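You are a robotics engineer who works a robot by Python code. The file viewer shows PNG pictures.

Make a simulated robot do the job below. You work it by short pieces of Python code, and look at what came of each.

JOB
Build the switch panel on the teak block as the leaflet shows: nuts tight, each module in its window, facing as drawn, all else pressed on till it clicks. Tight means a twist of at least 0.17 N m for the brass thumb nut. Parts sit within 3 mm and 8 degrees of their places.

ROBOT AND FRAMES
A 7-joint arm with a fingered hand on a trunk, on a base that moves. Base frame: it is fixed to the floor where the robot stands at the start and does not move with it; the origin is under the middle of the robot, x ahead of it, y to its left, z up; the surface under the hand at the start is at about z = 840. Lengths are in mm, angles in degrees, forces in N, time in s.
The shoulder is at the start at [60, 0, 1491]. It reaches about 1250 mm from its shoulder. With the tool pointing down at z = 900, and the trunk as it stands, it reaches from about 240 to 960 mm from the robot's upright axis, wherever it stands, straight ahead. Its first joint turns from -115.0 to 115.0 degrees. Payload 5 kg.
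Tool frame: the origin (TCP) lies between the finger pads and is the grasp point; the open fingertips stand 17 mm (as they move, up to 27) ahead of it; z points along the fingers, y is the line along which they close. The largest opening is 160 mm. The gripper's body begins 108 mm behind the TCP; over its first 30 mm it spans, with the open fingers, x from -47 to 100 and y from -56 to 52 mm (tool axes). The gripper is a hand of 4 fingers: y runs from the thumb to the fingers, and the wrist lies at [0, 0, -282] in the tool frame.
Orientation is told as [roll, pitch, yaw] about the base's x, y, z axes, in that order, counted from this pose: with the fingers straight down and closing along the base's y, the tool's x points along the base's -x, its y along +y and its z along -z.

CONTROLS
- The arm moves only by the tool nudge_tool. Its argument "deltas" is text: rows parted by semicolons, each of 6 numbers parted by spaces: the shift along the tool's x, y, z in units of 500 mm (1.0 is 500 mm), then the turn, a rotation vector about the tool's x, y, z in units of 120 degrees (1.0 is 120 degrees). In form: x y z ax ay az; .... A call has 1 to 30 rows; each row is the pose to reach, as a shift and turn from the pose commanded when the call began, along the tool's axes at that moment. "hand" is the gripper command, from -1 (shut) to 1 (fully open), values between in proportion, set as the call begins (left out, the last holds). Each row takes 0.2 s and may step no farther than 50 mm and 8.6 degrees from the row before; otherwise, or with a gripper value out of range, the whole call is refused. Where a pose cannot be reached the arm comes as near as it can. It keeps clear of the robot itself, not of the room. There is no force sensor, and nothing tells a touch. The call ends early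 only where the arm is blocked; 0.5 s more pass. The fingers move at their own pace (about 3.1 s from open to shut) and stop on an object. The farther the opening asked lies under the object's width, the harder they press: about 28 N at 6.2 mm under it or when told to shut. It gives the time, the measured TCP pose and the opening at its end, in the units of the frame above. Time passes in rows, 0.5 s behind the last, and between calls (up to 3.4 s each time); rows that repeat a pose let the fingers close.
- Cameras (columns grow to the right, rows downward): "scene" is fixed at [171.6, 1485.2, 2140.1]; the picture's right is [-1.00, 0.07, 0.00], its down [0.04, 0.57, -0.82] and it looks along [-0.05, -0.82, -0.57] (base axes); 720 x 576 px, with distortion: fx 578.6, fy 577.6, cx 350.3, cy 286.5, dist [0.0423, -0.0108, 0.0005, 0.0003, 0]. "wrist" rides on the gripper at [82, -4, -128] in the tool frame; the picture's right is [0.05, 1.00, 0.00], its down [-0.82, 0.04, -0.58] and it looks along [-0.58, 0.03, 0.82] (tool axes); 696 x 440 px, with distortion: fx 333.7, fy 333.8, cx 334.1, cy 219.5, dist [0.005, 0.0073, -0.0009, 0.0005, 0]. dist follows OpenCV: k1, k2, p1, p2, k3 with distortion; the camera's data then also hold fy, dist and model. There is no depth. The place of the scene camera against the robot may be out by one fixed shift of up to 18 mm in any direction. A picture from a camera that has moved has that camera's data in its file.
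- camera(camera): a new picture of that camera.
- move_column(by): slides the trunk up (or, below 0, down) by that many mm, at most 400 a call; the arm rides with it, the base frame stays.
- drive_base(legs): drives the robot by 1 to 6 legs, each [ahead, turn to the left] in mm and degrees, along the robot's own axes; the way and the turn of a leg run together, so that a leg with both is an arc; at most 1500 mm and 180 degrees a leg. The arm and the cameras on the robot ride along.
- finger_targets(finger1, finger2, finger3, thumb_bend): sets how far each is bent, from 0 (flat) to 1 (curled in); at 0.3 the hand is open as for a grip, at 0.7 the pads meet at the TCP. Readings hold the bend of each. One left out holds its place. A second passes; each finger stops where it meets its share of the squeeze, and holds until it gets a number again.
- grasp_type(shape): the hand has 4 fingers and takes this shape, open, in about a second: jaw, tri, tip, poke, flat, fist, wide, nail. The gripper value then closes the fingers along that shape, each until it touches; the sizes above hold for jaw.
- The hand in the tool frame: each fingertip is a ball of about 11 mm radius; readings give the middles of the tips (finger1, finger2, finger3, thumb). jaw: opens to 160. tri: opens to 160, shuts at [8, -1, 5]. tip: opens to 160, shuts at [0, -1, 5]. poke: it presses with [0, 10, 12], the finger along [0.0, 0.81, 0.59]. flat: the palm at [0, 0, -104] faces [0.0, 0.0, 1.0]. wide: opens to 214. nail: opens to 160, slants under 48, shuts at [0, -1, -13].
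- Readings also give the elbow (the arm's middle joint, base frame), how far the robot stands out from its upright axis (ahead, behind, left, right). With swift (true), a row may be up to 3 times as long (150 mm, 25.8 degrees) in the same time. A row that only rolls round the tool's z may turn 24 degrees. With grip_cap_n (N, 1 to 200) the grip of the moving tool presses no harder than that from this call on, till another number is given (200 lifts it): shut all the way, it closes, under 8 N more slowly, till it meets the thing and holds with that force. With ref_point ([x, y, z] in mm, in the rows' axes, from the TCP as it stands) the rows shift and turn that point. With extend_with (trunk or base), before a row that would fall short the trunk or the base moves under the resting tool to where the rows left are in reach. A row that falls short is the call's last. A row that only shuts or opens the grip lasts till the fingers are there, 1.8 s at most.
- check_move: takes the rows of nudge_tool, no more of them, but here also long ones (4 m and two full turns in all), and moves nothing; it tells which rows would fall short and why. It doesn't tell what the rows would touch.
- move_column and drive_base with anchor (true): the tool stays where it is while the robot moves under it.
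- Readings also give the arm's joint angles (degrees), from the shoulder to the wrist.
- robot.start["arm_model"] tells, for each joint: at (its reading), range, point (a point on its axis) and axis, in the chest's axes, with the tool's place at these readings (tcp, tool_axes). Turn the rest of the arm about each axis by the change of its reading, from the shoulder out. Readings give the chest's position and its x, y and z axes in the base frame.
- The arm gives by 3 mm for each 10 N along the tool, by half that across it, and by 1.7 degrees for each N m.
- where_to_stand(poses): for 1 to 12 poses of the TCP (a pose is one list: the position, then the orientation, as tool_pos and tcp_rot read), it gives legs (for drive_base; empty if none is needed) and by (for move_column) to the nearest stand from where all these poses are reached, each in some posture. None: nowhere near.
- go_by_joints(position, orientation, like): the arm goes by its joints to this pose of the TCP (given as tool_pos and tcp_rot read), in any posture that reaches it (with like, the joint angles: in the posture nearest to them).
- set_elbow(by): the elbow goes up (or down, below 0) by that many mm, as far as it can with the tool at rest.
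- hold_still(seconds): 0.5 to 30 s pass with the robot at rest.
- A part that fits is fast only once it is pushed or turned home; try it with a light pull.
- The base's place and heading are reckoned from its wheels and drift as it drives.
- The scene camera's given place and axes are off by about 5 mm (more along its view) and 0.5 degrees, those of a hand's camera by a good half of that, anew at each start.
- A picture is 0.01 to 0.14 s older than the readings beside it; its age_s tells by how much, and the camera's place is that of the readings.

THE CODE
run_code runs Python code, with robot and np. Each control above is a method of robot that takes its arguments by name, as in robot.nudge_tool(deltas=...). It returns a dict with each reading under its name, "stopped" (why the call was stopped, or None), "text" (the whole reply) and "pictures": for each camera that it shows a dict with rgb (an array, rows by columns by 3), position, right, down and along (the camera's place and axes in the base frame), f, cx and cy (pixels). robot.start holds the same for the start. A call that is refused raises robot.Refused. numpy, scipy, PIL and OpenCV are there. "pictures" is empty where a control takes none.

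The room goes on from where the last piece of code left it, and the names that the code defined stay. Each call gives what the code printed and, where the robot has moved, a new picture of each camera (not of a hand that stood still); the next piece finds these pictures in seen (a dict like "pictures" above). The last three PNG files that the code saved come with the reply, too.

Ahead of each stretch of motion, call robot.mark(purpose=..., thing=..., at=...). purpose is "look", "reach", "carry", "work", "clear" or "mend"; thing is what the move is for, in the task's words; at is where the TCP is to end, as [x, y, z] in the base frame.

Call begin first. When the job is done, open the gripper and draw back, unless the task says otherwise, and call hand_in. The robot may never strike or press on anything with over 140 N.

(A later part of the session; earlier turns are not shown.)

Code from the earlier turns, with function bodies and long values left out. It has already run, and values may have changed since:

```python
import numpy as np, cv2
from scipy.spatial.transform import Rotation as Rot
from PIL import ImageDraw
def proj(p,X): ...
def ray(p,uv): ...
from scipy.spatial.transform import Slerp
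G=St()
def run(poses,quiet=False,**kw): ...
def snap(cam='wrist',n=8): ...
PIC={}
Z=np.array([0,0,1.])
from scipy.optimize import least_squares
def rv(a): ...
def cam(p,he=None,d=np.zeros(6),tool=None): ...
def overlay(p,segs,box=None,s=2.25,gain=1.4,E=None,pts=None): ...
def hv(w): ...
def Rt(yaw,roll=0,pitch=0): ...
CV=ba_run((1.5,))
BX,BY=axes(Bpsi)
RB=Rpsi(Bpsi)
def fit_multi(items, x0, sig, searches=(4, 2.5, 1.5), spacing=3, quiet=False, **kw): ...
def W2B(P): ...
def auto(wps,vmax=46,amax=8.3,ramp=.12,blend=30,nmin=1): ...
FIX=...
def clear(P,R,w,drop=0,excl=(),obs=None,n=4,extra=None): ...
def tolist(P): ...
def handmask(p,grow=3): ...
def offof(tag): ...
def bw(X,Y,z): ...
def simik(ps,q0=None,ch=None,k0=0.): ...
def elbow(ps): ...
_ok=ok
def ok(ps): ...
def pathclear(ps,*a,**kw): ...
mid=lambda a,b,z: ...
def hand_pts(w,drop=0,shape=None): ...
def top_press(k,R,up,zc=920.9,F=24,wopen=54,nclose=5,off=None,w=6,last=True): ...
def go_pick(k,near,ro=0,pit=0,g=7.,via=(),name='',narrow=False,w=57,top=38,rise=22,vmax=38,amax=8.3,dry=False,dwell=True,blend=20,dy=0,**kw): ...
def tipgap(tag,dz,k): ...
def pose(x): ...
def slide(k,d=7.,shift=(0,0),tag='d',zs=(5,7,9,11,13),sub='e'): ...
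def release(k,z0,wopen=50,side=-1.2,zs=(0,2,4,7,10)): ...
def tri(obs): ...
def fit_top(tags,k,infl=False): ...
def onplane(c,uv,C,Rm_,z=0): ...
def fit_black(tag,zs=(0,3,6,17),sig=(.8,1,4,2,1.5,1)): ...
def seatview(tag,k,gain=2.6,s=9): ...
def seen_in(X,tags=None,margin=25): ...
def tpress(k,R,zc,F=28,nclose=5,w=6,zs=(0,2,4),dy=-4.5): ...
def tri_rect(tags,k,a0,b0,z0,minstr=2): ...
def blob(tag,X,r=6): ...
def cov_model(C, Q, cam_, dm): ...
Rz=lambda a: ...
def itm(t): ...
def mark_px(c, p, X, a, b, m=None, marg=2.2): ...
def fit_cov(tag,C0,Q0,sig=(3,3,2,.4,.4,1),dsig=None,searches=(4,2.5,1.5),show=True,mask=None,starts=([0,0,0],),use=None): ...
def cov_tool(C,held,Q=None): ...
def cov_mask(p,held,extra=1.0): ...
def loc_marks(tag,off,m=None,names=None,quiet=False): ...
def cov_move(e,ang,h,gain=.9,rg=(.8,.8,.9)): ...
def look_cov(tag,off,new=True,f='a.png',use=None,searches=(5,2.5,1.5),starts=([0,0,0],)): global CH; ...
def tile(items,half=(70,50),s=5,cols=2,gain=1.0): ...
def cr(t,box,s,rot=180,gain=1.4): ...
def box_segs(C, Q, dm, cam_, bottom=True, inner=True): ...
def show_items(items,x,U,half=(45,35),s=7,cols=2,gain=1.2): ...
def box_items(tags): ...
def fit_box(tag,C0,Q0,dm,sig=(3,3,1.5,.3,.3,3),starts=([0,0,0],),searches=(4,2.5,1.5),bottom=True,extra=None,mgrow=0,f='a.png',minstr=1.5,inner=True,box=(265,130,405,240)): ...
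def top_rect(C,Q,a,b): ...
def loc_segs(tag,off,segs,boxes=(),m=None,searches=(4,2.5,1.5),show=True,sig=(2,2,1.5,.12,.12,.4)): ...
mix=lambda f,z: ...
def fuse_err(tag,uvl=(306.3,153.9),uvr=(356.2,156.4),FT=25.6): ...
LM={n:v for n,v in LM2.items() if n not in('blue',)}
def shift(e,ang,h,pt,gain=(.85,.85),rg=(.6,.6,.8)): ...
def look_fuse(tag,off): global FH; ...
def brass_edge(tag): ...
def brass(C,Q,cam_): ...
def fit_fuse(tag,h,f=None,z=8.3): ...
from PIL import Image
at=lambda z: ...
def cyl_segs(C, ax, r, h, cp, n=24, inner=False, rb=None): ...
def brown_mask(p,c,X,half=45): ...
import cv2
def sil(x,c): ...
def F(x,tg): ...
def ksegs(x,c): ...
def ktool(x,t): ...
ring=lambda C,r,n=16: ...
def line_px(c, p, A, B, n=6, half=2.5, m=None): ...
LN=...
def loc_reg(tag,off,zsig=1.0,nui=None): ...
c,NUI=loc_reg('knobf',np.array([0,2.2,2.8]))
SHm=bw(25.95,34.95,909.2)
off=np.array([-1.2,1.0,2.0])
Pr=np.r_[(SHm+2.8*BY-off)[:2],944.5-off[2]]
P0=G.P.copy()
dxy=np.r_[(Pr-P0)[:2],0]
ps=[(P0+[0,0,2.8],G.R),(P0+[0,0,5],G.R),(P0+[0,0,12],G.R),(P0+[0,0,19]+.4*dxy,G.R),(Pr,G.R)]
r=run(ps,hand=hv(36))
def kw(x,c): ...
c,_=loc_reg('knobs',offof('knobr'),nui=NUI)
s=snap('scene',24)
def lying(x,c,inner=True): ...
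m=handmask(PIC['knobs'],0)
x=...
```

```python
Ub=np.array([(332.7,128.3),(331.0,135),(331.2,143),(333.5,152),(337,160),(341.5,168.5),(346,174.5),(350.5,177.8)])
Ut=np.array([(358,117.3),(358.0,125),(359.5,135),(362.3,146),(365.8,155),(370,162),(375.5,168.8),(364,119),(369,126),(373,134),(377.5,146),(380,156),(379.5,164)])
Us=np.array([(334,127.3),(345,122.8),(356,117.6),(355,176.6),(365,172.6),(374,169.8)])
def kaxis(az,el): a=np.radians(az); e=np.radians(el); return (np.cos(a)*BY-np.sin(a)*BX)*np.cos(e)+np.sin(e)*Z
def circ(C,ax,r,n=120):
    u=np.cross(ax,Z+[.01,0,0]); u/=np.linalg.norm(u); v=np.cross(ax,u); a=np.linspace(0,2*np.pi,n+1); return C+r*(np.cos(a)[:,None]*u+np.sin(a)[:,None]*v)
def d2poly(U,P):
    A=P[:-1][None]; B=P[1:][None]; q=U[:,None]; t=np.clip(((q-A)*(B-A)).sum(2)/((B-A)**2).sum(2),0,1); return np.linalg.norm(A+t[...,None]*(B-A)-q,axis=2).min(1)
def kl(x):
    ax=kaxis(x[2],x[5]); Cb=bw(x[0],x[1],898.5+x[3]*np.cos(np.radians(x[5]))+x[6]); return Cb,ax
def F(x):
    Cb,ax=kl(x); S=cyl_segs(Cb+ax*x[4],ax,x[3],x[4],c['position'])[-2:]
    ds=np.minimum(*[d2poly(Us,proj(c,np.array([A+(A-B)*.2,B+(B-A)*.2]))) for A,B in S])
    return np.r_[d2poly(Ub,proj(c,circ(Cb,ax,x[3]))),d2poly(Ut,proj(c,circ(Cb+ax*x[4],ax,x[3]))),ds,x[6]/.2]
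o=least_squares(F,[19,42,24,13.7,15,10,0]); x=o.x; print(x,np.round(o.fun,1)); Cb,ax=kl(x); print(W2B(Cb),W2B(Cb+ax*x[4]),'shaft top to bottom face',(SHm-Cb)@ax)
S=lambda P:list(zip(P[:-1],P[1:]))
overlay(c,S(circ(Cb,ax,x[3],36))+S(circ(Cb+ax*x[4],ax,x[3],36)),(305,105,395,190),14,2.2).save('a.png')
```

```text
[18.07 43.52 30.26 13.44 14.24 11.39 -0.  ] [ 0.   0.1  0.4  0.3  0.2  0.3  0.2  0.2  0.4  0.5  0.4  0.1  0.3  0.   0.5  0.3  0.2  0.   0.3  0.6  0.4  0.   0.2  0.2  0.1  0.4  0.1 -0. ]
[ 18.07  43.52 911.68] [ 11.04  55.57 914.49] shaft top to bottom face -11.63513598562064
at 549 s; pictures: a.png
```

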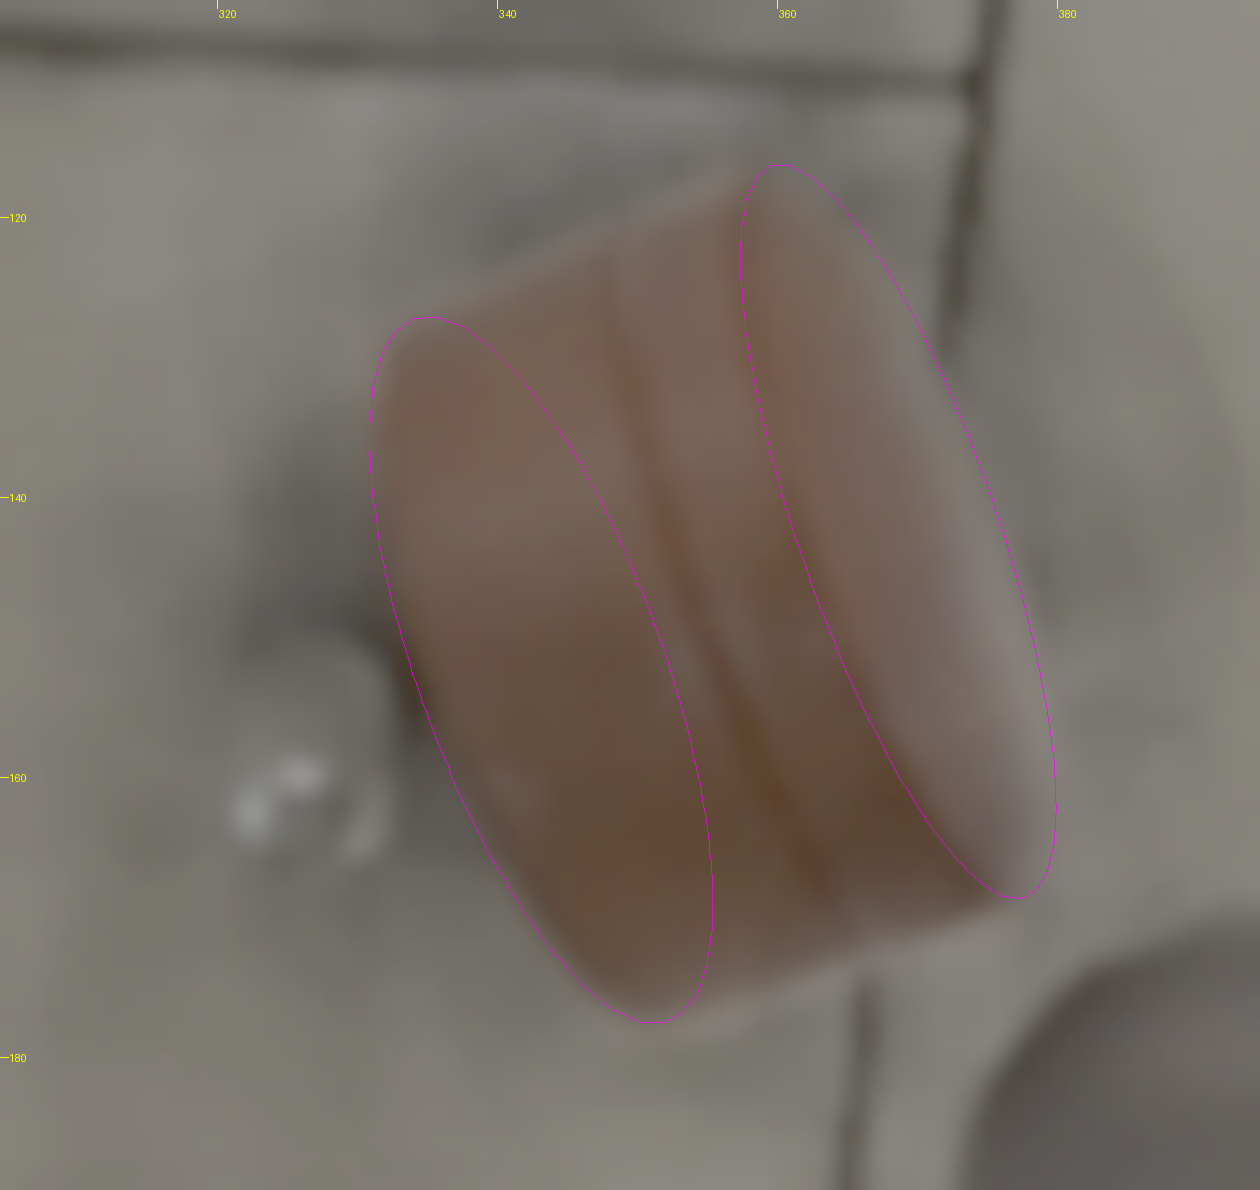

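```python
print(robot.camera(camera='wrist').get('clock'))
am=robot.start['arm_model']; print([ (j['range']) for j in am['joints']] if 'joints' in am else am)
Ug=np.array([(347.8,124),(349.3,132),(351.8,141),(355,150),(358.5,159),(362,167)])
def F2(x,el=0):
    ax=kaxis(x[2],el); Cg=bw(x[0],x[1],898.5+x[3]*.985); S=cyl_segs(Cg+ax*7,ax,x[3],16,c['position'])[-2:]
    ds=np.minimum(*[d2poly(Us,proj(c,np.array([A+(A-B)*.2,B+(B-A)*.2]))) for A,B in S])
    P=circ(Cg,ax,x[3]); P=P[((P-Cg)@(c['position']-Cg))>-100]; uv=proj(c,P); d=np.linalg.norm(Ug[:,None]-uv[None],axis=2).min(1)
    return np.r_[d2poly(Ug,proj(c,circ(Cg,ax,x[3]))),ds]
for el in (0,5,11):
    o=least_squares(F2,[14,52,24,13.6],args=(el,)); print(el,o.x,np.round(o.fun,1))
xg=least_squares(F2,[14,52,24,13.6]).x; ax=kaxis(xg[2],0); Cg=bw(xg[0],xg[1],898.5+xg[3]*.985)
overlay(c,sum([S(circ(Cg+ax*s,ax,xg[3],36)) for s in(-10,0,5.5)],[]),(305,105,395,190),14,2.2).save('a.png')
```

```text
None
{'at': [45.13, 37.65, 1.66, 120.27, -2.72, 22.12, -131.3], 'range': [[-112.0, 112.0], [-18.0, 155.0], [-147.0, 147.0], [2.0, 147.0], [-164.0, 164.0], [-115.0, 115.0], [-172.0, 172.0]], 'point': [[59.9, 0.1, -99.9], [59.9, 0.1, 0.1], [124.4, -64.7, 118.7], [300.0, -239.2, 369.0], [370.4, -303.8, 248.6], [459.0, -381.7, -41.6], [459.0, -381.7, -111.6]], 'axis': [[0.0001, -0.0001, -1.0], [0.7087, 0.7056, 0.0], [0.4309, -0.4328, 0.7919], [0.6921, 0.7215, 0.0177], [0.2828, -0.2486, -0.9264], [0.6599, 0.7514, -0.0001], [-0.0001, -0.0001, -1.0]], 'slides': [False, False, False, False, False, False, False], 'tcp': [459.0, -381.7, -323.4], 'tool_axes': [[-1.0, -0.0002, 0.0001], [-0.0002, 1.0, -0.0001], [-0.0001, -0.0001, -1.0]]}
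0 [14.97 49.87 25.31 13.5 ] [0.5 0.  0.2 0.2 0.1 0.  0.2 0.2 0.5 0.1 0.3 0.2]
5 [14.47 50.83 27.73 13.53] [0.3 0.1 0.2 0.3 0.1 0.4 0.1 0.2 0.3 0.1 0.3 0.2]
11 [13.85 51.98 30.58 13.59] [1.1 0.1 0.6 0.8 0.3 0.9 0.  0.3 0.  0.1 0.3 0.1]
at 549 s; pictures: a.png
```

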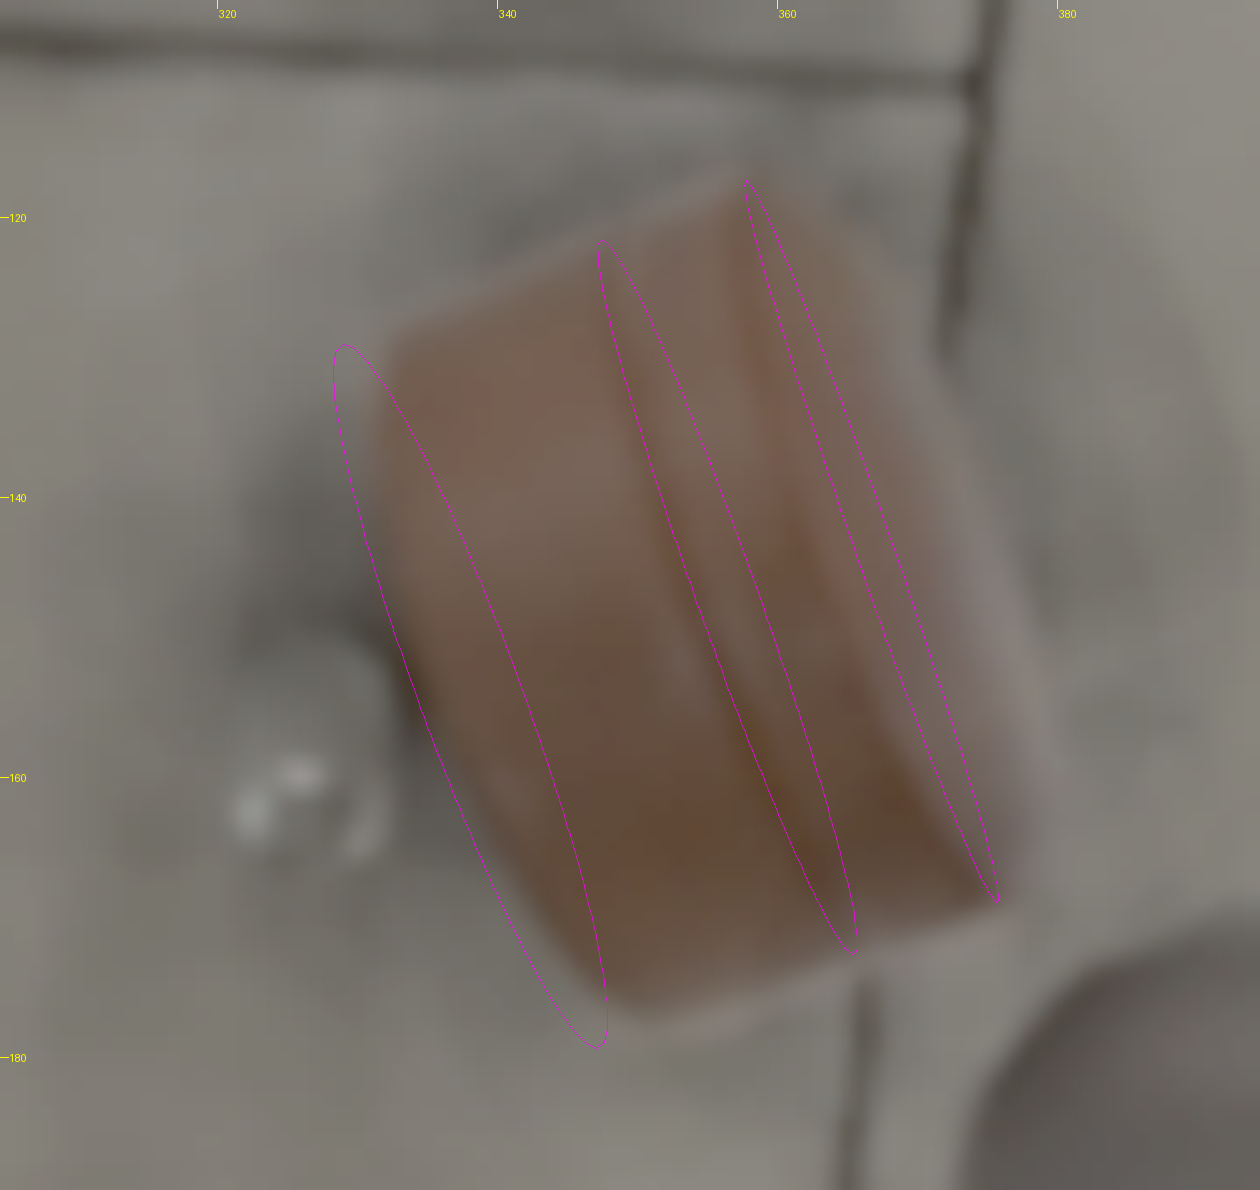

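```python
s=PIC['sceneK']; ims=[]
u0=np.array([214.5,324.4])
for el,xx in ((0,[14.97,49.87,25.3]),(11,[13.85,51.98,30.6])):
    ax=kaxis(xx[2],el); Cg=bw(xx[0],xx[1],911.8+(1.7 if el else 0)); P=np.r_[circ(Cg-9*ax,ax,13.5,40),circ(Cg+6*ax,ax,13.5,40)]
    uv=proj(s,P); uv=uv-(uv.max(0)+uv.min(0))/2+u0; h=cv2.convexHull(uv.astype(np.float32))[:,0]
    box=(204,314,226,336); I=overlay(s,[],box,30,1.8); d=ImageDraw.Draw(I); T=[tuple(v) for v in (h-box[:2]+.5)*30]; d.line(T+T[:1],fill=(255,0,255),width=1); ims.append(I)
I=Image.new('RGB',(1320,660)); I.paste(ims[0],(0,0)); I.paste(ims[1],(660,0)); I.save('a.png')
print(G.last['joint angles'])
```

```text
[16.9, 30.7, 5.2, 131.1, -7.7, 18.5, 15.7]
at 549 s; pictures: a.png
```

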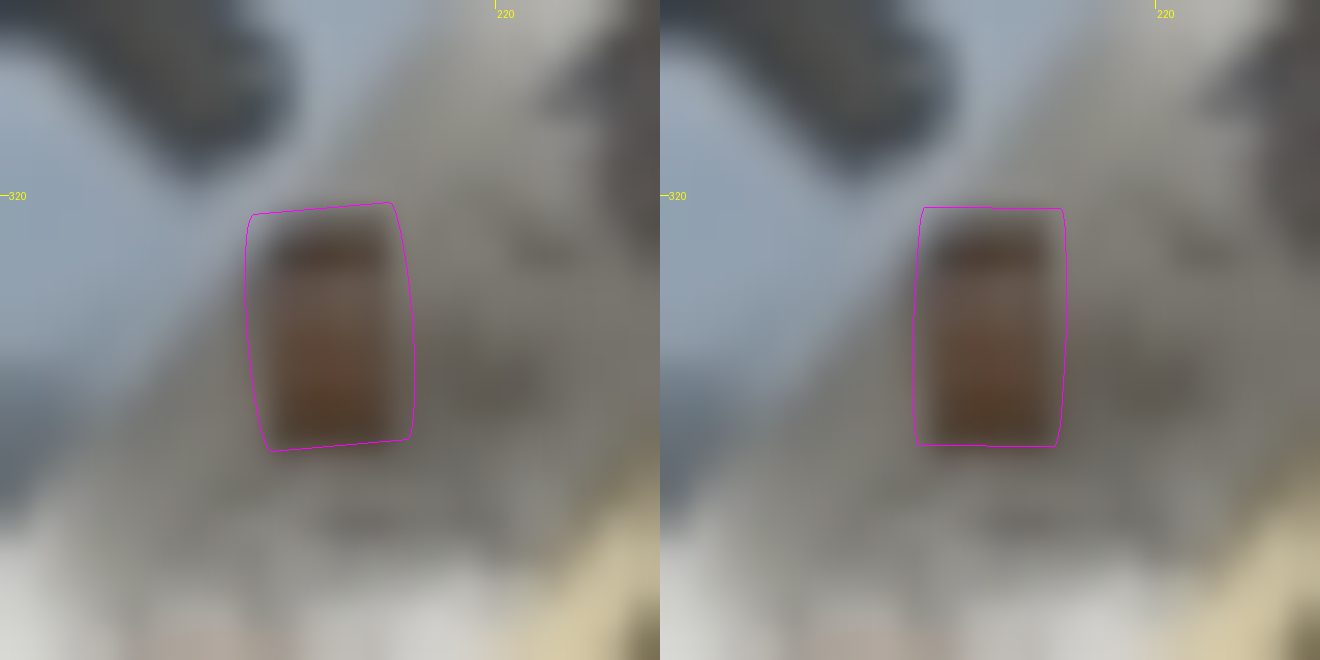

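```python
AZ=27.; ax=kaxis(AZ,0); Cg=bw(14.6,50.6,912.2)
FIX['knob']=[(Cg-1.5*ax,np.c_[np.cross(ax,Z),ax,Z],(13.6,7.8,13.6))]
def Rpick(az,lam,roll=0): return Rt(-111-(90-az))@rv([roll,0,0])@rv([0,lam,0])
for lam in(50,-50):
    R=Rpick(AZ,lam); print(lam,'z.ax',R[:,2]@ax,'y',RB.T@R[:,1])
for lam in (-45,-52,-60):
  for roll in(0,-4,4):
    R=Rpick(AZ,lam,roll); Pc=Cg+2.2*ax+[0,0,1.5]; P=Pc-R@[0,-.5,5.5]
    G.idle=None; a=clear(P,R,37,excl=('knob',),n=3); G.idle=(95,4.5); b=clear(P,R,27,excl=('knob',),n=3); G.idle=None
    print(lam,roll,a,b)
```

```text
50 z.ax 0.7660443194534395 y [0.89 0.45 0.  ]
-50 z.ax -0.7660443194534395 y [0.89 0.45 0.  ]
-45 0 [(-0.3, 'rockers', 'th'), (0.6, 'w3', 'th'), (5.6, 'cover', 'th')] [(-0.3, 'rockers', 'th'), (0.6, 'w3', 'th'), (5.4, 'reg', 'f2')]
-45 -4 [(-2.5, 'rockers', 'th'), (-1.6, 'w3', 'th'), (3.4, 'cover', 'th')] [(-2.2, 'rockers', 'th'), (-1.3, 'w3', 'th'), (3.7, 'cover', 'th')]
-45 4 [(1.9, 'rockers', 'th'), (2.8, 'w3', 'th'), (4.2, 'cover', 'f2')] [(1.6, 'rockers', 'th'), (2.5, 'w3', 'th'), (3.8, 'reg', 'f2')]
-52 0 [(-0.4, 'rockers', 'th'), (0.5, 'w3', 'th'), (5.5, 'cover', 'th')] [(-0.4, 'rockers', 'th'), (0.5, 'w3', 'th'), (5.5, 'cover', 'th')]
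-52 -4 [(-2.6, 'rockers', 'th'), (-1.7, 'w3', 'th'), (3.3, 'cover', 'th')] [(-2.3, 'rockers', 'th'), (-1.4, 'w3', 'th'), (3.6, 'cover', 'th')]
-52 4 [(1.8, 'rockers', 'th'), (2.7, 'w3', 'th'), (4.3, 'cover', 'f2')] [(1.5, 'rockers', 'th'), (2.4, 'w3', 'th'), (3.9, 'reg', 'f2')]
-60 0 [(-0.5, 'rockers', 'th'), (0.4, 'w3', 'th'), (5.4, 'cover', 'th')] [(-0.5, 'rockers', 'th'), (0.4, 'w3', 'th'), (5.4, 'cover', 'th')]
-60 -4 [(-2.7, 'rockers', 'th'), (-1.8, 'w3', 'th'), (3.2, 'cover', 'th')] [(-2.4, 'rockers', 'th'), (-1.5, 'w3', 'th'), (3.5, 'cover', 'th')]
-60 4 [(1.7, 'rockers', 'th'), (2.6, 'w3', 'th'), (4.4, 'cover', 'f2')] [(1.4, 'rockers', 'th'), (2.3, 'w3', 'th'), (4.0, 'reg', 'f2')]
at 549 s; pictures: none, as the robot has not moved
```

```python
Pc=Cg+2.0*ax+[0,0,1.2]; PIN=np.array([0,-.5,5.5])
for lam in (-50,-58):
    Rp=Rpick(AZ,lam,6); Pp=Pc-Rp@PIN
    ps=auto([(G.P+[0,0,30],G.R),(Pp-Rp[:,2]*25+[0,0,25],Rp),(Pp,Rp)]); o=simik(ps); print(lam,len(ps),np.round(o[-1][0]),elbow(ps),_ok(ps))
    for yaw in (-51,-66,-81,-111):
        Ri=Rt(yaw,0,90+lam); Pi=SHm*[1,1,0]+[0,0,899+12.5]-Ri@PIN
        G.idle=(95,4.5); print('   ',yaw,'ax',np.round(Ri@Rp.T@ax,2),clear(Pi,Ri,25,excl=('knob','shaft'),n=5)); G.idle=None
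        p2=[(Pp+[0,0,60],Rp)]; Sl=Slerp([0,1],Rot.from_matrix([Rp,Ri])); p2+=[(Pp+[0,0,60],Sl(f).as_matrix()) for f in np.linspace(0,1,20)]+[(Pi,Ri)]
        o2=simik(p2,q0=o[-1][0]); print('      ',np.round(o2[-1][0]),np.round(W2B(o2[-1][1])),np.degrees(Rot.from_matrix(Rp.T@Ri).magnitude()).round())
```

```text
-50 12 [ -2.  58. -14.  92.   3.  80.  69.] ('elbow X -69..73, end', array([ -69.,  -20., 1468.]), 'j7 69') True
    -51 ax [0. 0. 1.] [(-0.3, 'rockers', 'th'), (0.3, 'w4', 'th'), (1.9, 'reg', 'th'), (2.0, 'w3', 'f2'), (3.5, 'cover', 'th')]
       [ 43.  53.  26. 107.  -2.  59. -58.] [ 240.  -38. 1513.] 137.0
    -66 ax [0. 0. 1.] [(-0.5, 'cover', 'th'), (1.9, 'reg', 'th'), (2.2, 'rockers', 'th'), (2.7, 'w4', 'th'), (4.5, 'w3', 'f2')]
       [ 48.  52.  26. 111.   6.  52. -54.] [ 266.  -55. 1523.] 127.0
    -81 ax [0. 0. 1.] [(-3.8, 'cover', 'th'), (1.9, 'reg', 'th'), (6.5, 'rockers', 'th'), (6.6, 'w4', 'th'), (7.9, 'w3', 'f2')]
       [ 53.  50.  27. 116.  14.  44. -50.] [ 294.  -77. 1532.] 118.0
    -111 ax [ 0. -0.  1.] [(-5.9, 'cover', 'th'), (2.1, 'reg', 'th'), (11.3, 'grey', 'th'), (11.3, 'red2', 'th'), (13.8, 'rockers', 'th')]
       [ 66.  50.  36. 128.  29.  23. -45.] [ 368. -130. 1534.] 103.0
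-58 13 [ -3.  63. -14.  87.   2.  88.  69.] ('elbow X -81..74, end', array([ -81.,   -7., 1431.]), 'j7 69') True
    -51 ax [0. 0. 1.] [(-0.2, 'rockers', 'th'), (0.4, 'w4', 'th'), (1.9, 'reg', 'th'), (2.0, 'w3', 'f2'), (3.5, 'cover', 'th')]
       [ 42.  49.  26. 112.  -4.  51. -55.] [ 224.  -54. 1543.] 137.0
    -66 ax [0. 0. 1.] [(-0.5, 'cover', 'th'), (1.9, 'reg', 'th'), (2.4, 'rockers', 'th'), (2.9, 'w4', 'th'), (4.5, 'w3', 'f2')]
       [ 46.  47.  26. 116.   3.  45. -50.] [ 244.  -69. 1551.] 127.0
    -81 ax [0. 0. 1.] [(-3.8, 'cover', 'th'), (1.9, 'reg', 'th'), (6.8, 'w4', 'th'), (7.0, 'rockers', 'th'), (7.9, 'w3', 'f2')]
       [ 49.  46.  27. 120.  11.  37. -46.] [ 265.  -85. 1560.] 118.0
    -111 ax [ 0. -0.  1.] [(-5.8, 'cover', 'th'), (2.2, 'reg', 'th'), (11.4, 'grey', 'th'), (11.4, 'red2', 'th'), (14.0, 'rockers', 'th')]
       [ 60.  46.  34. 130.  25.  19. -37.] [ 320. -123. 1566.] 103.0
at 549 s; pictures: scene, wrist
```

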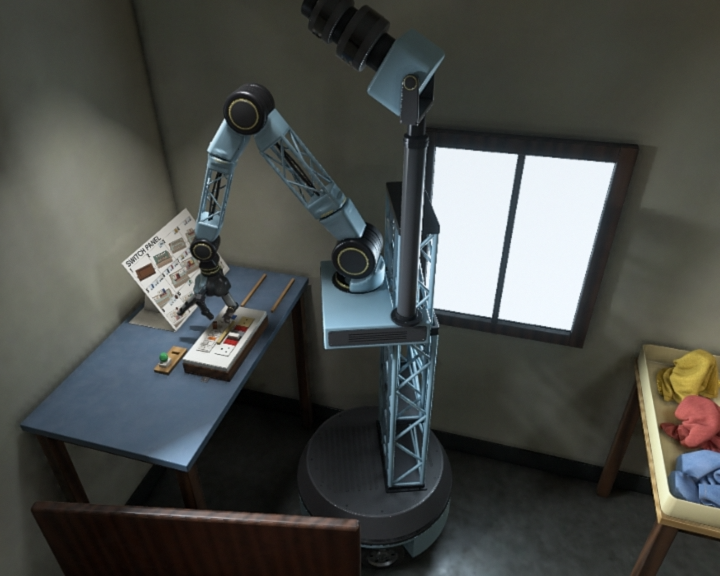

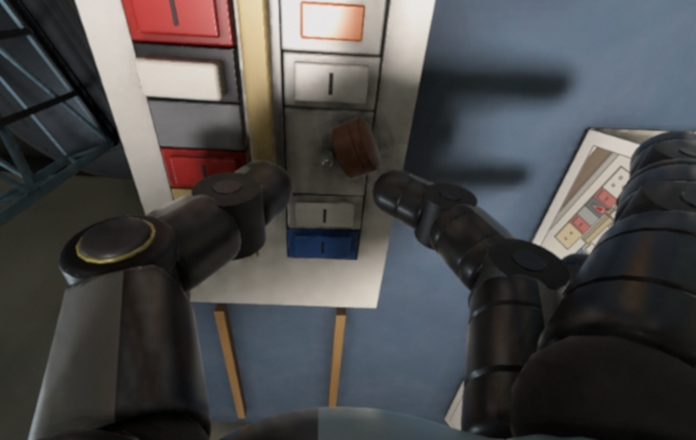

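```python
LAM=-55; Rp=Rpick(AZ,LAM,6); Pp=Pc-Rp@PIN; G.off=np.array([-1.2,.5,2.5])
Ph=Pp-Rp[:,2]*22+[0,0,10]-G.off
Sl=Slerp([0,1],Rot.from_matrix([G.R,Rp]))
wps=[(G.P+[0,0,16],Sl(.06).as_matrix()),(Ph+[0,0,24],Sl(.8).as_matrix()),(Ph,Rp)]
ps=auto(wps,amax=7.5,ramp=.25); print(len(ps)); assert ok(ps); print(pathclear(ps,37,0,(),5))
robot.mark(purpose='mend',thing='brown knob',at=tolist(Pp))
r=run(ps,hand=hv(39)); print(r['fingertips'],r['joint angles'])
PIC['knobu']=snap('wrist',24); c=CV['knobu']=cam(PIC['knobu']); print(offof('knobu'))
Image.fromarray(PIC['knobu']['rgb']).resize((1392,880),Image.LANCZOS).save('b.png')
overlay(c,sum([S(circ(Cg+ax*s,ax,13.5,36)) for s in(-9,0,6)],[])+ring(SHm,2.8)+[LN[k] for k in LN],(250,90,430,240),7,1.8).save('a.png')
```

```text
13
('elbow X -79..65, end', array([ -79.,  -14., 1448.]), 'j7 68')
[(8.0, 'knob', 'f2', 0), (25.3, 'rockers', 'th', 12), (25.7, 'cover', 'f2', 12), (26.2, 'w3', 'th', 12), (32.3, 'shaft', 'th', 0)]
t=551.9 pos [565.5, -95.9, 938.4] rot [-10.3, -54.4, -165.7] w 37.1 err [-0.9  0.3  1.9] aerr [-0.  -0.2 -0.1] stopped None
[[29.5, 124.7, -14.7], [0.2, 29.6, 7.5], [-30.0, 125.0, -14.9], [0.2, -32.9, 3.5]] [-3.0, 60.5, -14.5, 86.9, 2.2, 88.1, 68.9]
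[-0.13 -0.26  2.64]
at 552 s; pictures: scene, wrist, b.png, a.png
```

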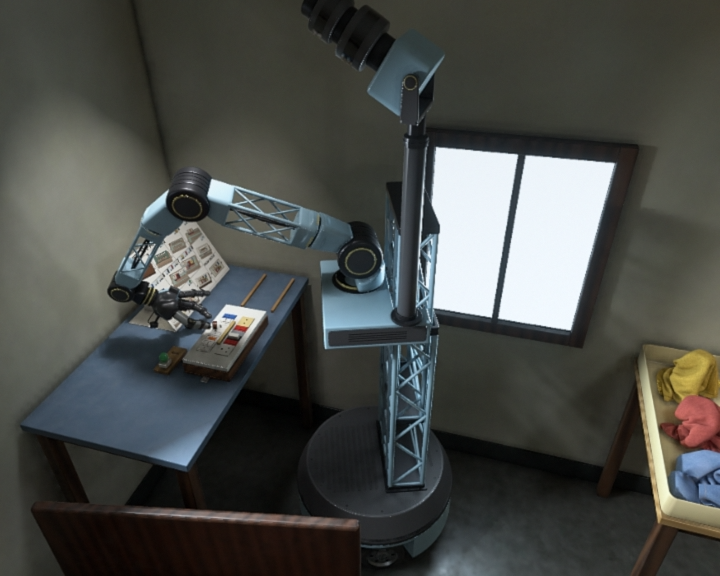

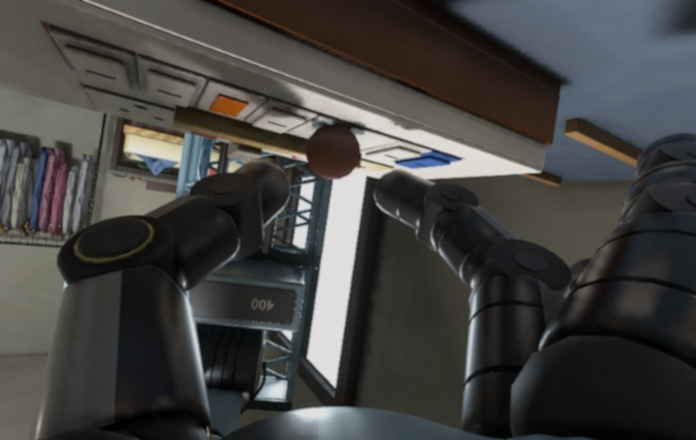

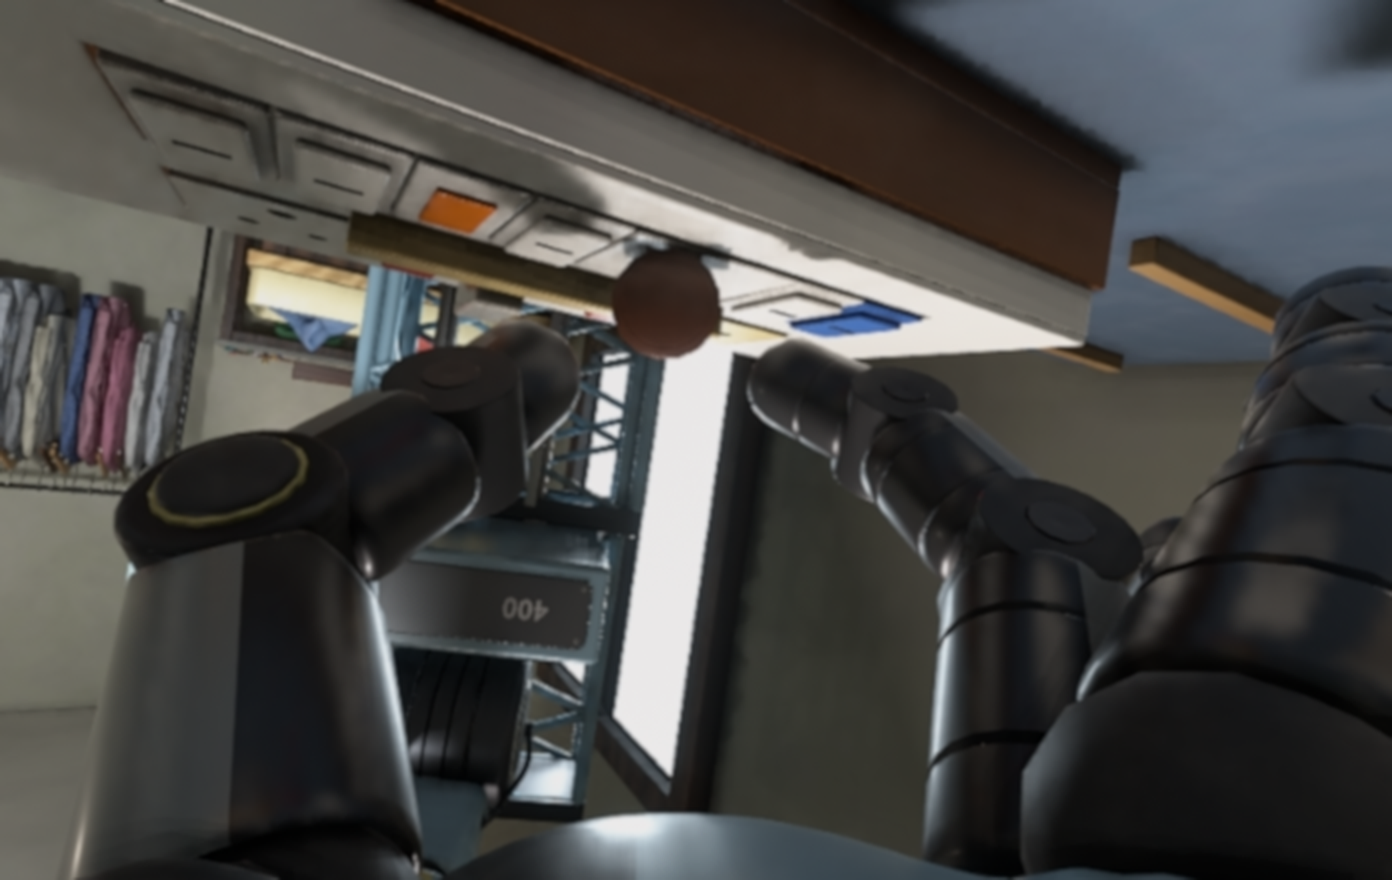

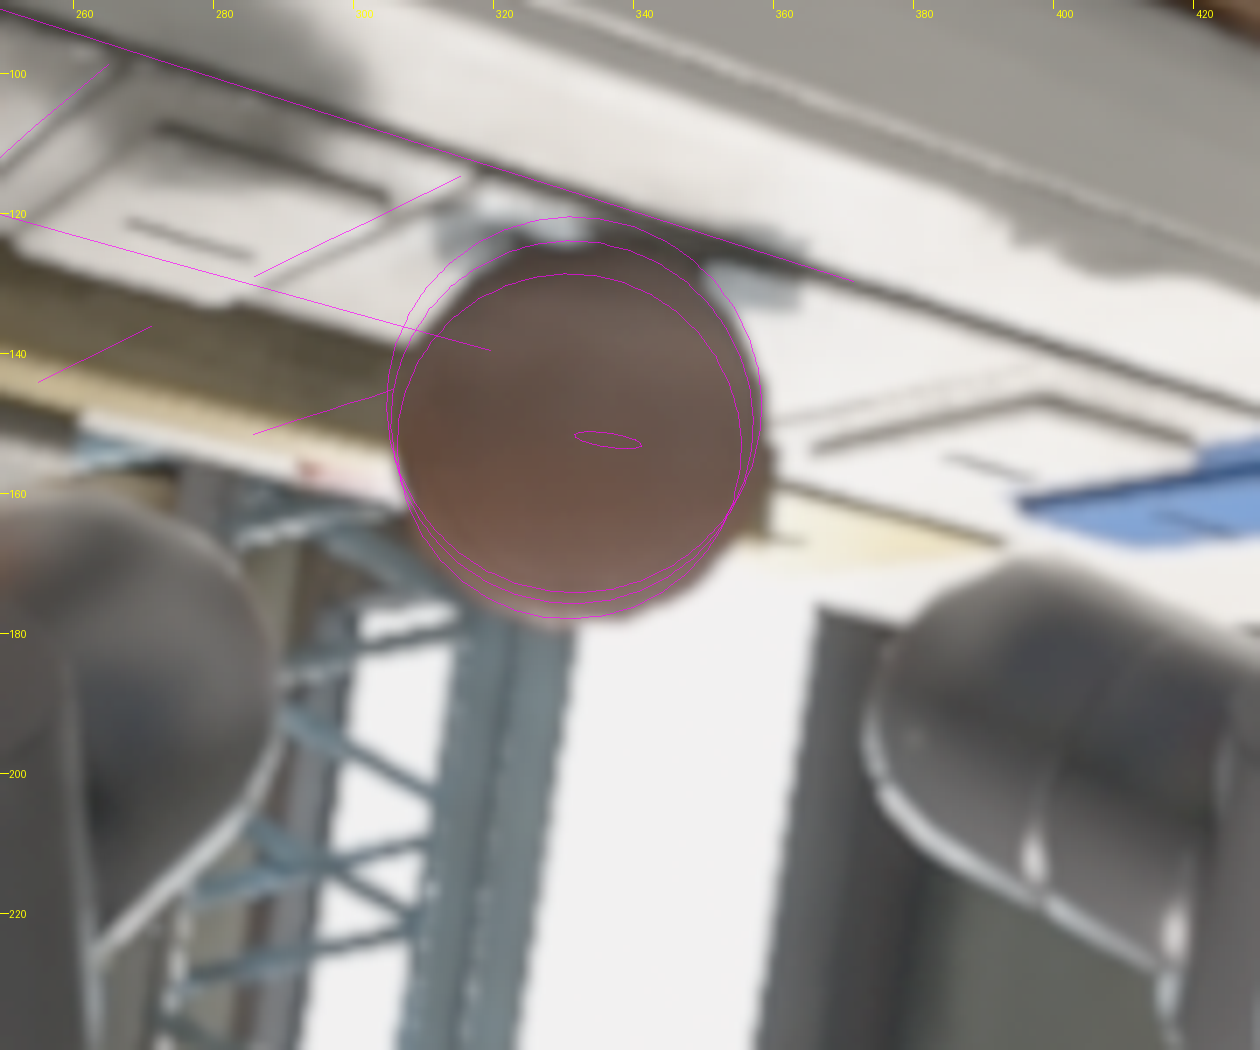

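```python
LM['w1']=(bw(-88.4,35.2,901.5),4.6,1.1); LM['w2']=(bw(-62.8,35.2,901.5),4.6,1.1)
p=PIC['knobu']
def mark_px2(p,u,half=(13,7)):
    g=p['rgbf'].max(2); u=np.array(u,float)
    return u
ims=[]
for n in ['w1','w2','w3','w4','blue']:
    u=np.ravel(proj(c,LM[n][0])); print(n,u.round(1)); ims.append(overlay(c,[(LM[n][0]-4.6*BX,LM[n][0]+4.6*BX)],(u[0]-22,u[1]-14,u[0]+22,u[1]+14),10,1.6))
I=Image.new('RGB',(1320,560))
for i,im in enumerate(ims): I.paste(im,(440*(i%3),280*(i//3)))
I.save('b.png')
overlay(c,[],(295,110,375,190),14,2.6).save('a.png')
```

```text
w1 [98.9 70.1]
w2 [168.5  90.3]
w3 [276.7 121.2]
w4 [391.1 154.1]
blue [420.9 162.6]
at 552 s; pictures: b.png, a.png
```

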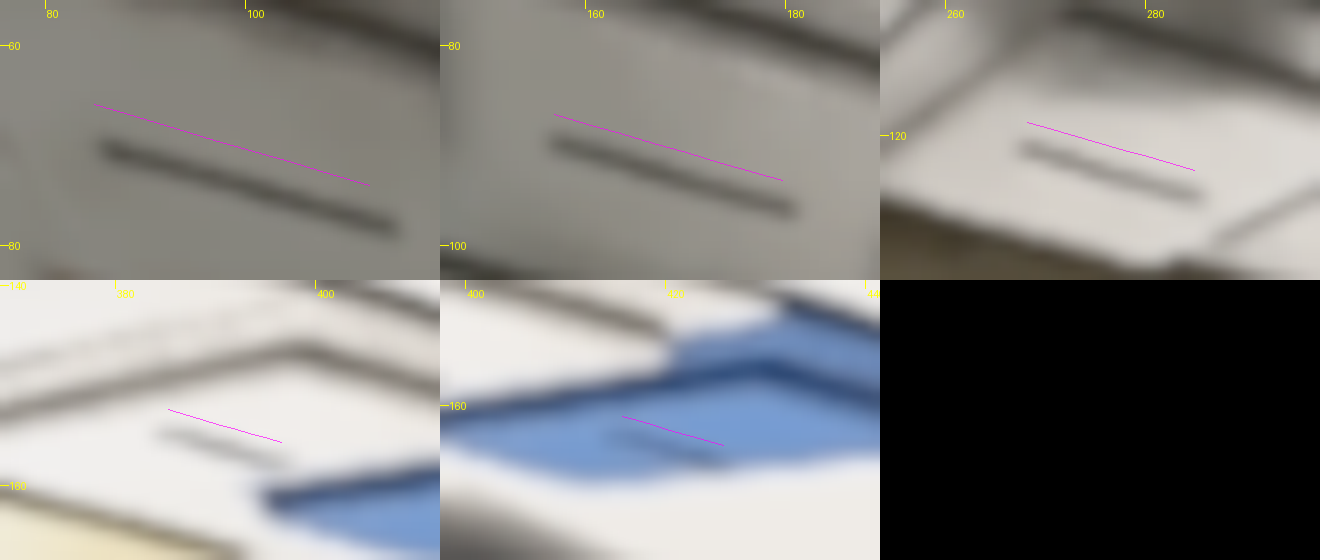

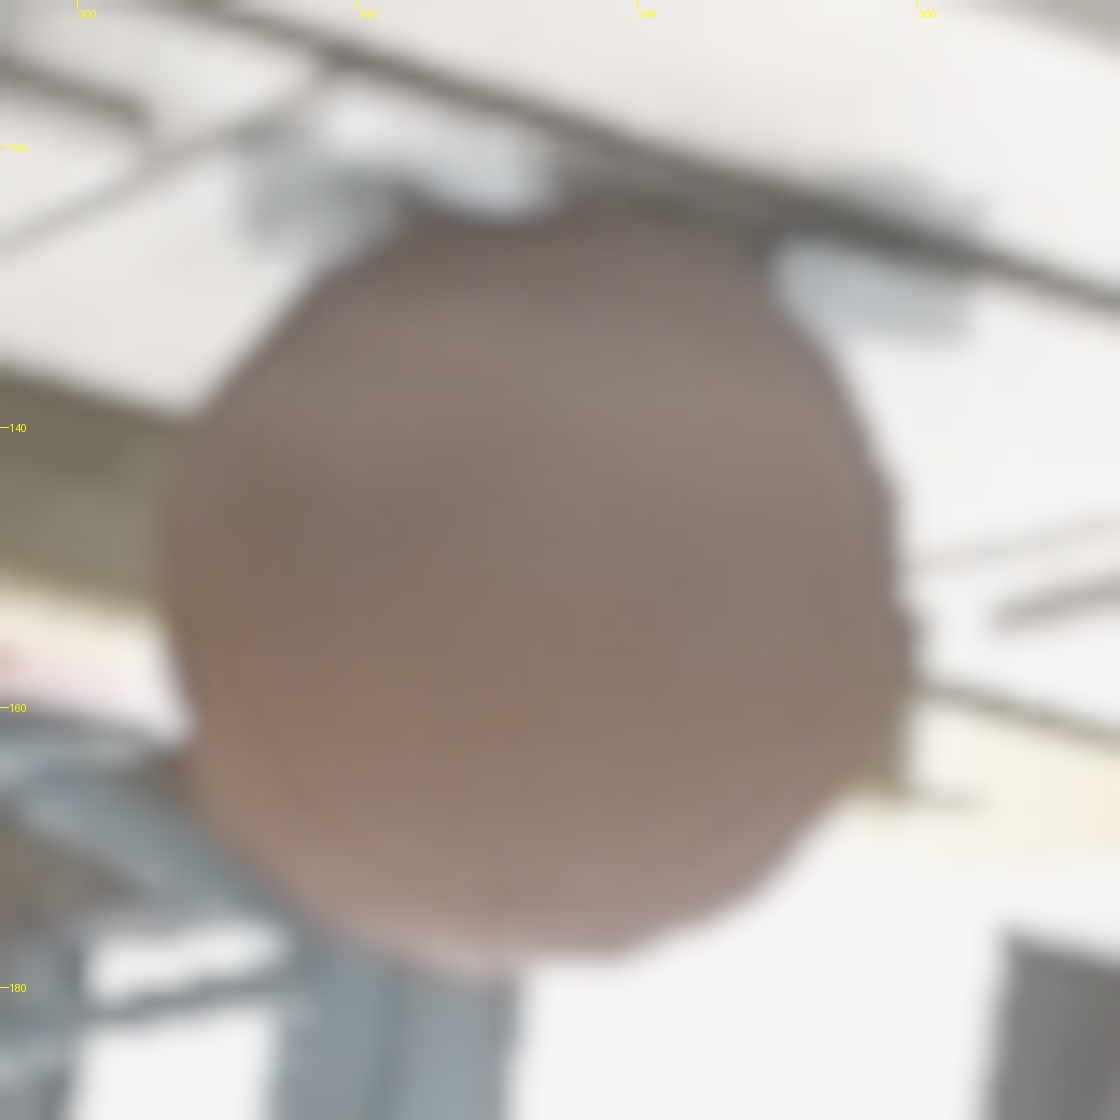

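```python
MU={'w1':(100.1,74.3),'w2':(169.0,93.2),'w3':(276.5,123.8),'w4':(391.0,156.5),'blue':(420.5,164.6)}
def loc_px(tag,MU,sig=(2,2,2,.15,.15,.3)):
    p=PIC[tag]
    f=lambda d:np.r_[np.concatenate([np.ravel(proj(cam(p,None,d),LM[n][0]))-u for n,u in MU.items()])/.5,d/np.array(sig)]
    o=least_squares(f,np.zeros(6)); c=CV[tag]=cam(p,None,o.x); print(tag,'d',o.x,'off',offof(tag),np.round(o.fun[:-6]*.5,1),np.sqrt(np.diag(np.linalg.inv(o.jac.T@o.jac)))[:3]); return c
cu=loc_px('knobu',MU); cs=CV['knobs']
Uu=np.array([(305.6,147),(306,154),(308.3,163),(312,170.5),(320,177),(329,179),(338,178.3),(347.5,174),(354.5,166),(358.7,151),(358,144),(354,134.5),(349.5,129),(330,125.3),(318,128.3),(309,138.5)])
def hull(c,Cg,ax,r,a,b): return np.r_[(h:=cv2.convexHull(proj(c,np.r_[circ(Cg+a*ax,ax,r,60),circ(Cg+b*ax,ax,r,60)]).astype(np.float32))[:,0]),h[:1]].astype(float)
def hullf(c,Cg,ax,r,a,b):
    uv=proj(c,np.r_[circ(Cg+a*ax,ax,r,60),circ(Cg+b*ax,ax,r,60)]); i=cv2.convexHull(uv.astype(np.float32),returnPoints=False)[:,0]; return uv[np.r_[i,i[0]]]
def F3(x):
    Cg=bw(*x[:3]); ax=kaxis(x[3],x[4]); r,a,b=x[5:8]
    return np.r_[d2poly(Ug,proj(cs,circ(Cg,ax,r))),d2poly(np.r_[Us,Ub],hullf(cs,Cg,ax,r,a,b)),d2poly(Ut,proj(cs,circ(Cg+b*ax,ax,r)))*.5,d2poly(Uu,hullf(cu,Cg,ax,r,a,b))]
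o=least_squares(F3,[14.6,50.6,912.5,27,5,13.5,-9,6],loss='soft_l1'); x=o.x; print(x,np.round(o.fun,1)); Cg=bw(*x[:3]); ax=kaxis(x[3],x[4])
print('lowest bottom rim',(Cg+x[6]*ax)[2]-x[5]*np.cos(np.radians(x[4])),'lowest top rim',(Cg+x[7]*ax)[2]-x[5]*np.cos(np.radians(x[4])))
overlay(cu,sum([S(circ(Cg+ax*s,ax,x[5],36)) for s in(x[6],0,x[7])],[])+[LN[k] for k in LN],(295,110,375,190),14,2.2).save('a.png')
```

```text
knobu d [ 0.69  0.07 -1.2   0.01 -0.01 -0.12] off [ 0.56 -0.19  1.44] [-0.1 -0.4  0.   0.5  0.2  0.1 -0.2 -0.2  0.1  0. ] [0.33 0.29 0.19]
[ 14.26  52.12 912.03  29.41  11.04  13.65  -9.92   4.45] [1.9 0.4 0.3 0.8 0.6 0.3 0.4 0.3 0.9 0.6 1.2 1.  0.4 0.2 0.6 0.4 0.2 0.5 0.6 0.5 0.6 0.  0.  0.1 0.1 0.2 0.2 0.  0.1 0.2 0.3 0.4 0.1 0.7 1.2 0.9 0.4 0.9 0.5 0.5 0.6 0.2 0.2 0.3 0.7 1.1 1.8 0.9 1.3]
lowest bottom rim 896.7275489094931 lowest top rim 899.4795193615483
at 552 s; pictures: a.png
```

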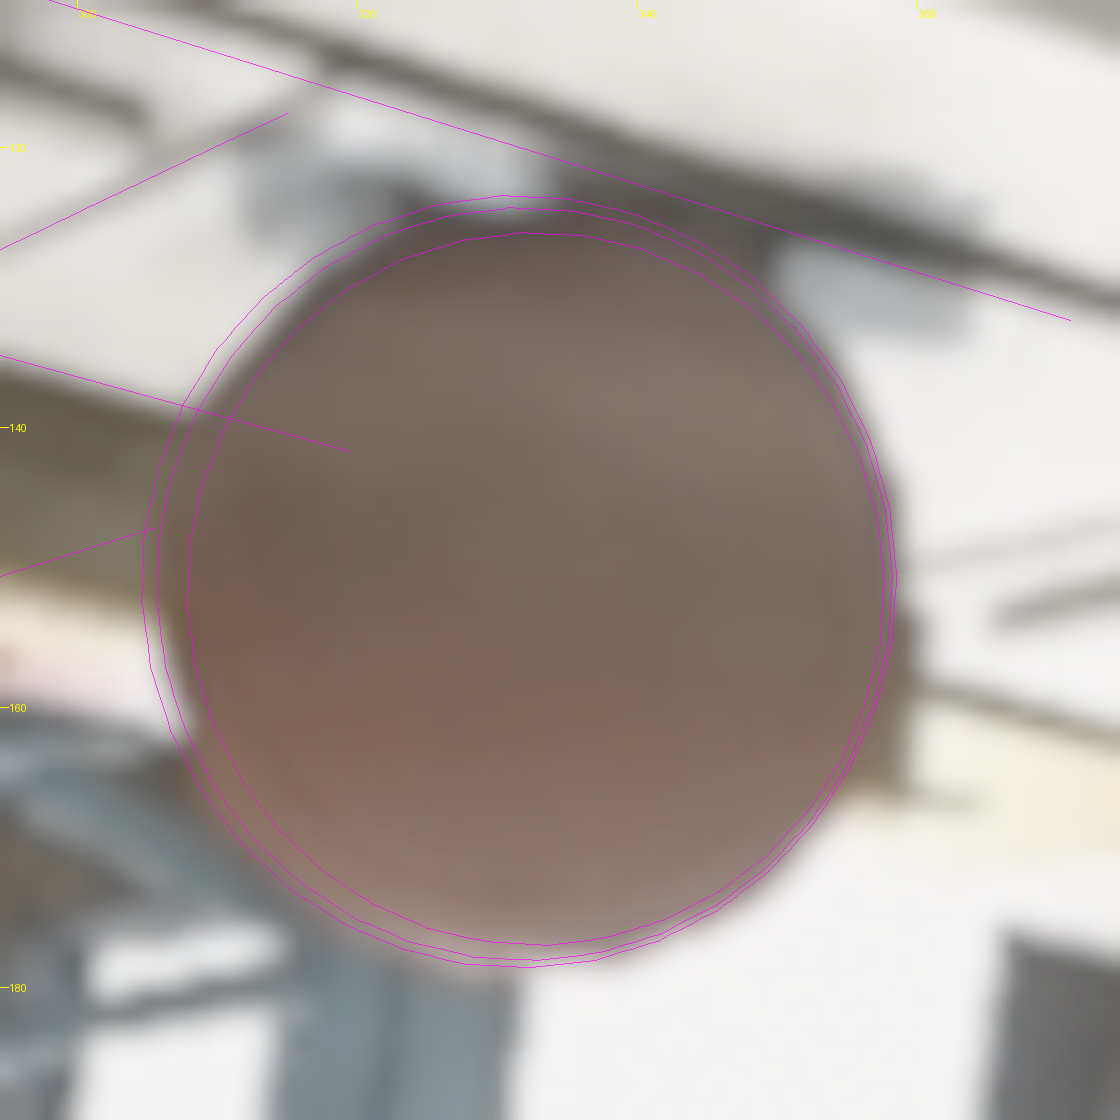

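```python
AZ,EL=29.,8.; ax=kaxis(AZ,EL); T0=bw(11.8,56,913.2)
d=np.ravel(ray(cu,np.array([332.1,151.6]))); d=d/np.linalg.norm(d); o_=cu['position']; T=o_+d*((T0-o_)@ax)/(d@ax); print('top centre',W2B(T),'dist',np.linalg.norm(T-o_))
FIX['knob']=[(T-7.3*ax,np.c_[np.cross(ax,Z)/np.linalg.norm(np.cross(ax,Z)),ax,np.cross(np.cross(ax,Z),ax)/np.linalg.norm(np.cross(ax,Z))],(13.6,7.5,13.6))]
Rp=Rpick(AZ,-65,8); Pc=T-1.5*ax+[0,0,.5]; Pp=Pc-Rp@PIN
ex=(np.array([[100,-25,-110.],[100,20,-110],[100,-25,-140],[100,20,-140],[100,0,-165]]),np.full(5,6.))
G.idle=None; print(clear(Pp,Rp,38,excl=('knob',),n=8,extra=ex)); G.idle=(95,4.5); print(clear(Pp,Rp,26,excl=('knob',),n=8,extra=ex)); G.idle=None
print('axis in tool',Rp.T@ax)
off=offof('knobu'); Pn=Pp-Rp[:,2]*8+[0,0,2.5]-off
ps=auto([(Pn,Rp)],vmax=9,amax=3.5,ramp=.3); print(len(ps),elbow(ps),_ok(ps)); G.off=off; print(pathclear(ps,38,0,(),5))
```

```text
top centre [ 12.28  56.3  912.95] dist 172.05723966779573
[(1.9, 'cover', 'f2'), (3.5, 'rockers', 'th'), (4.4, 'w3', 'th'), (4.5, 'reg', 'f2'), (9.5, 'w4', 'f2'), (9.8, 'orange', 'th'), (15.2, 'block', 'f2'), (16.0, 'board', 'held')]
[(2.6, 'rockers', 'th'), (2.8, 'cover', 'f2'), (3.4, 'reg', 'f2'), (3.5, 'w3', 'th'), (11.7, 'orange', 'th'), (12.5, 'w4', 'f2'), (16.0, 'block', 'f2'), (16.0, 'board', 'held')]
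axis in tool [ 0.29 -0.02 -0.96]
4 ('elbow X -87..-79, end', array([ -87.,    4., 1396.]), 'j7 67') True
[(5.7, 'knob', 'f2', 3), (7.8, 'cover', 'f2', 3), (9.3, 'rockers', 'th', 3), (10.2, 'w3', 'th', 3)]
at 552 s; pictures: scene, wrist
```

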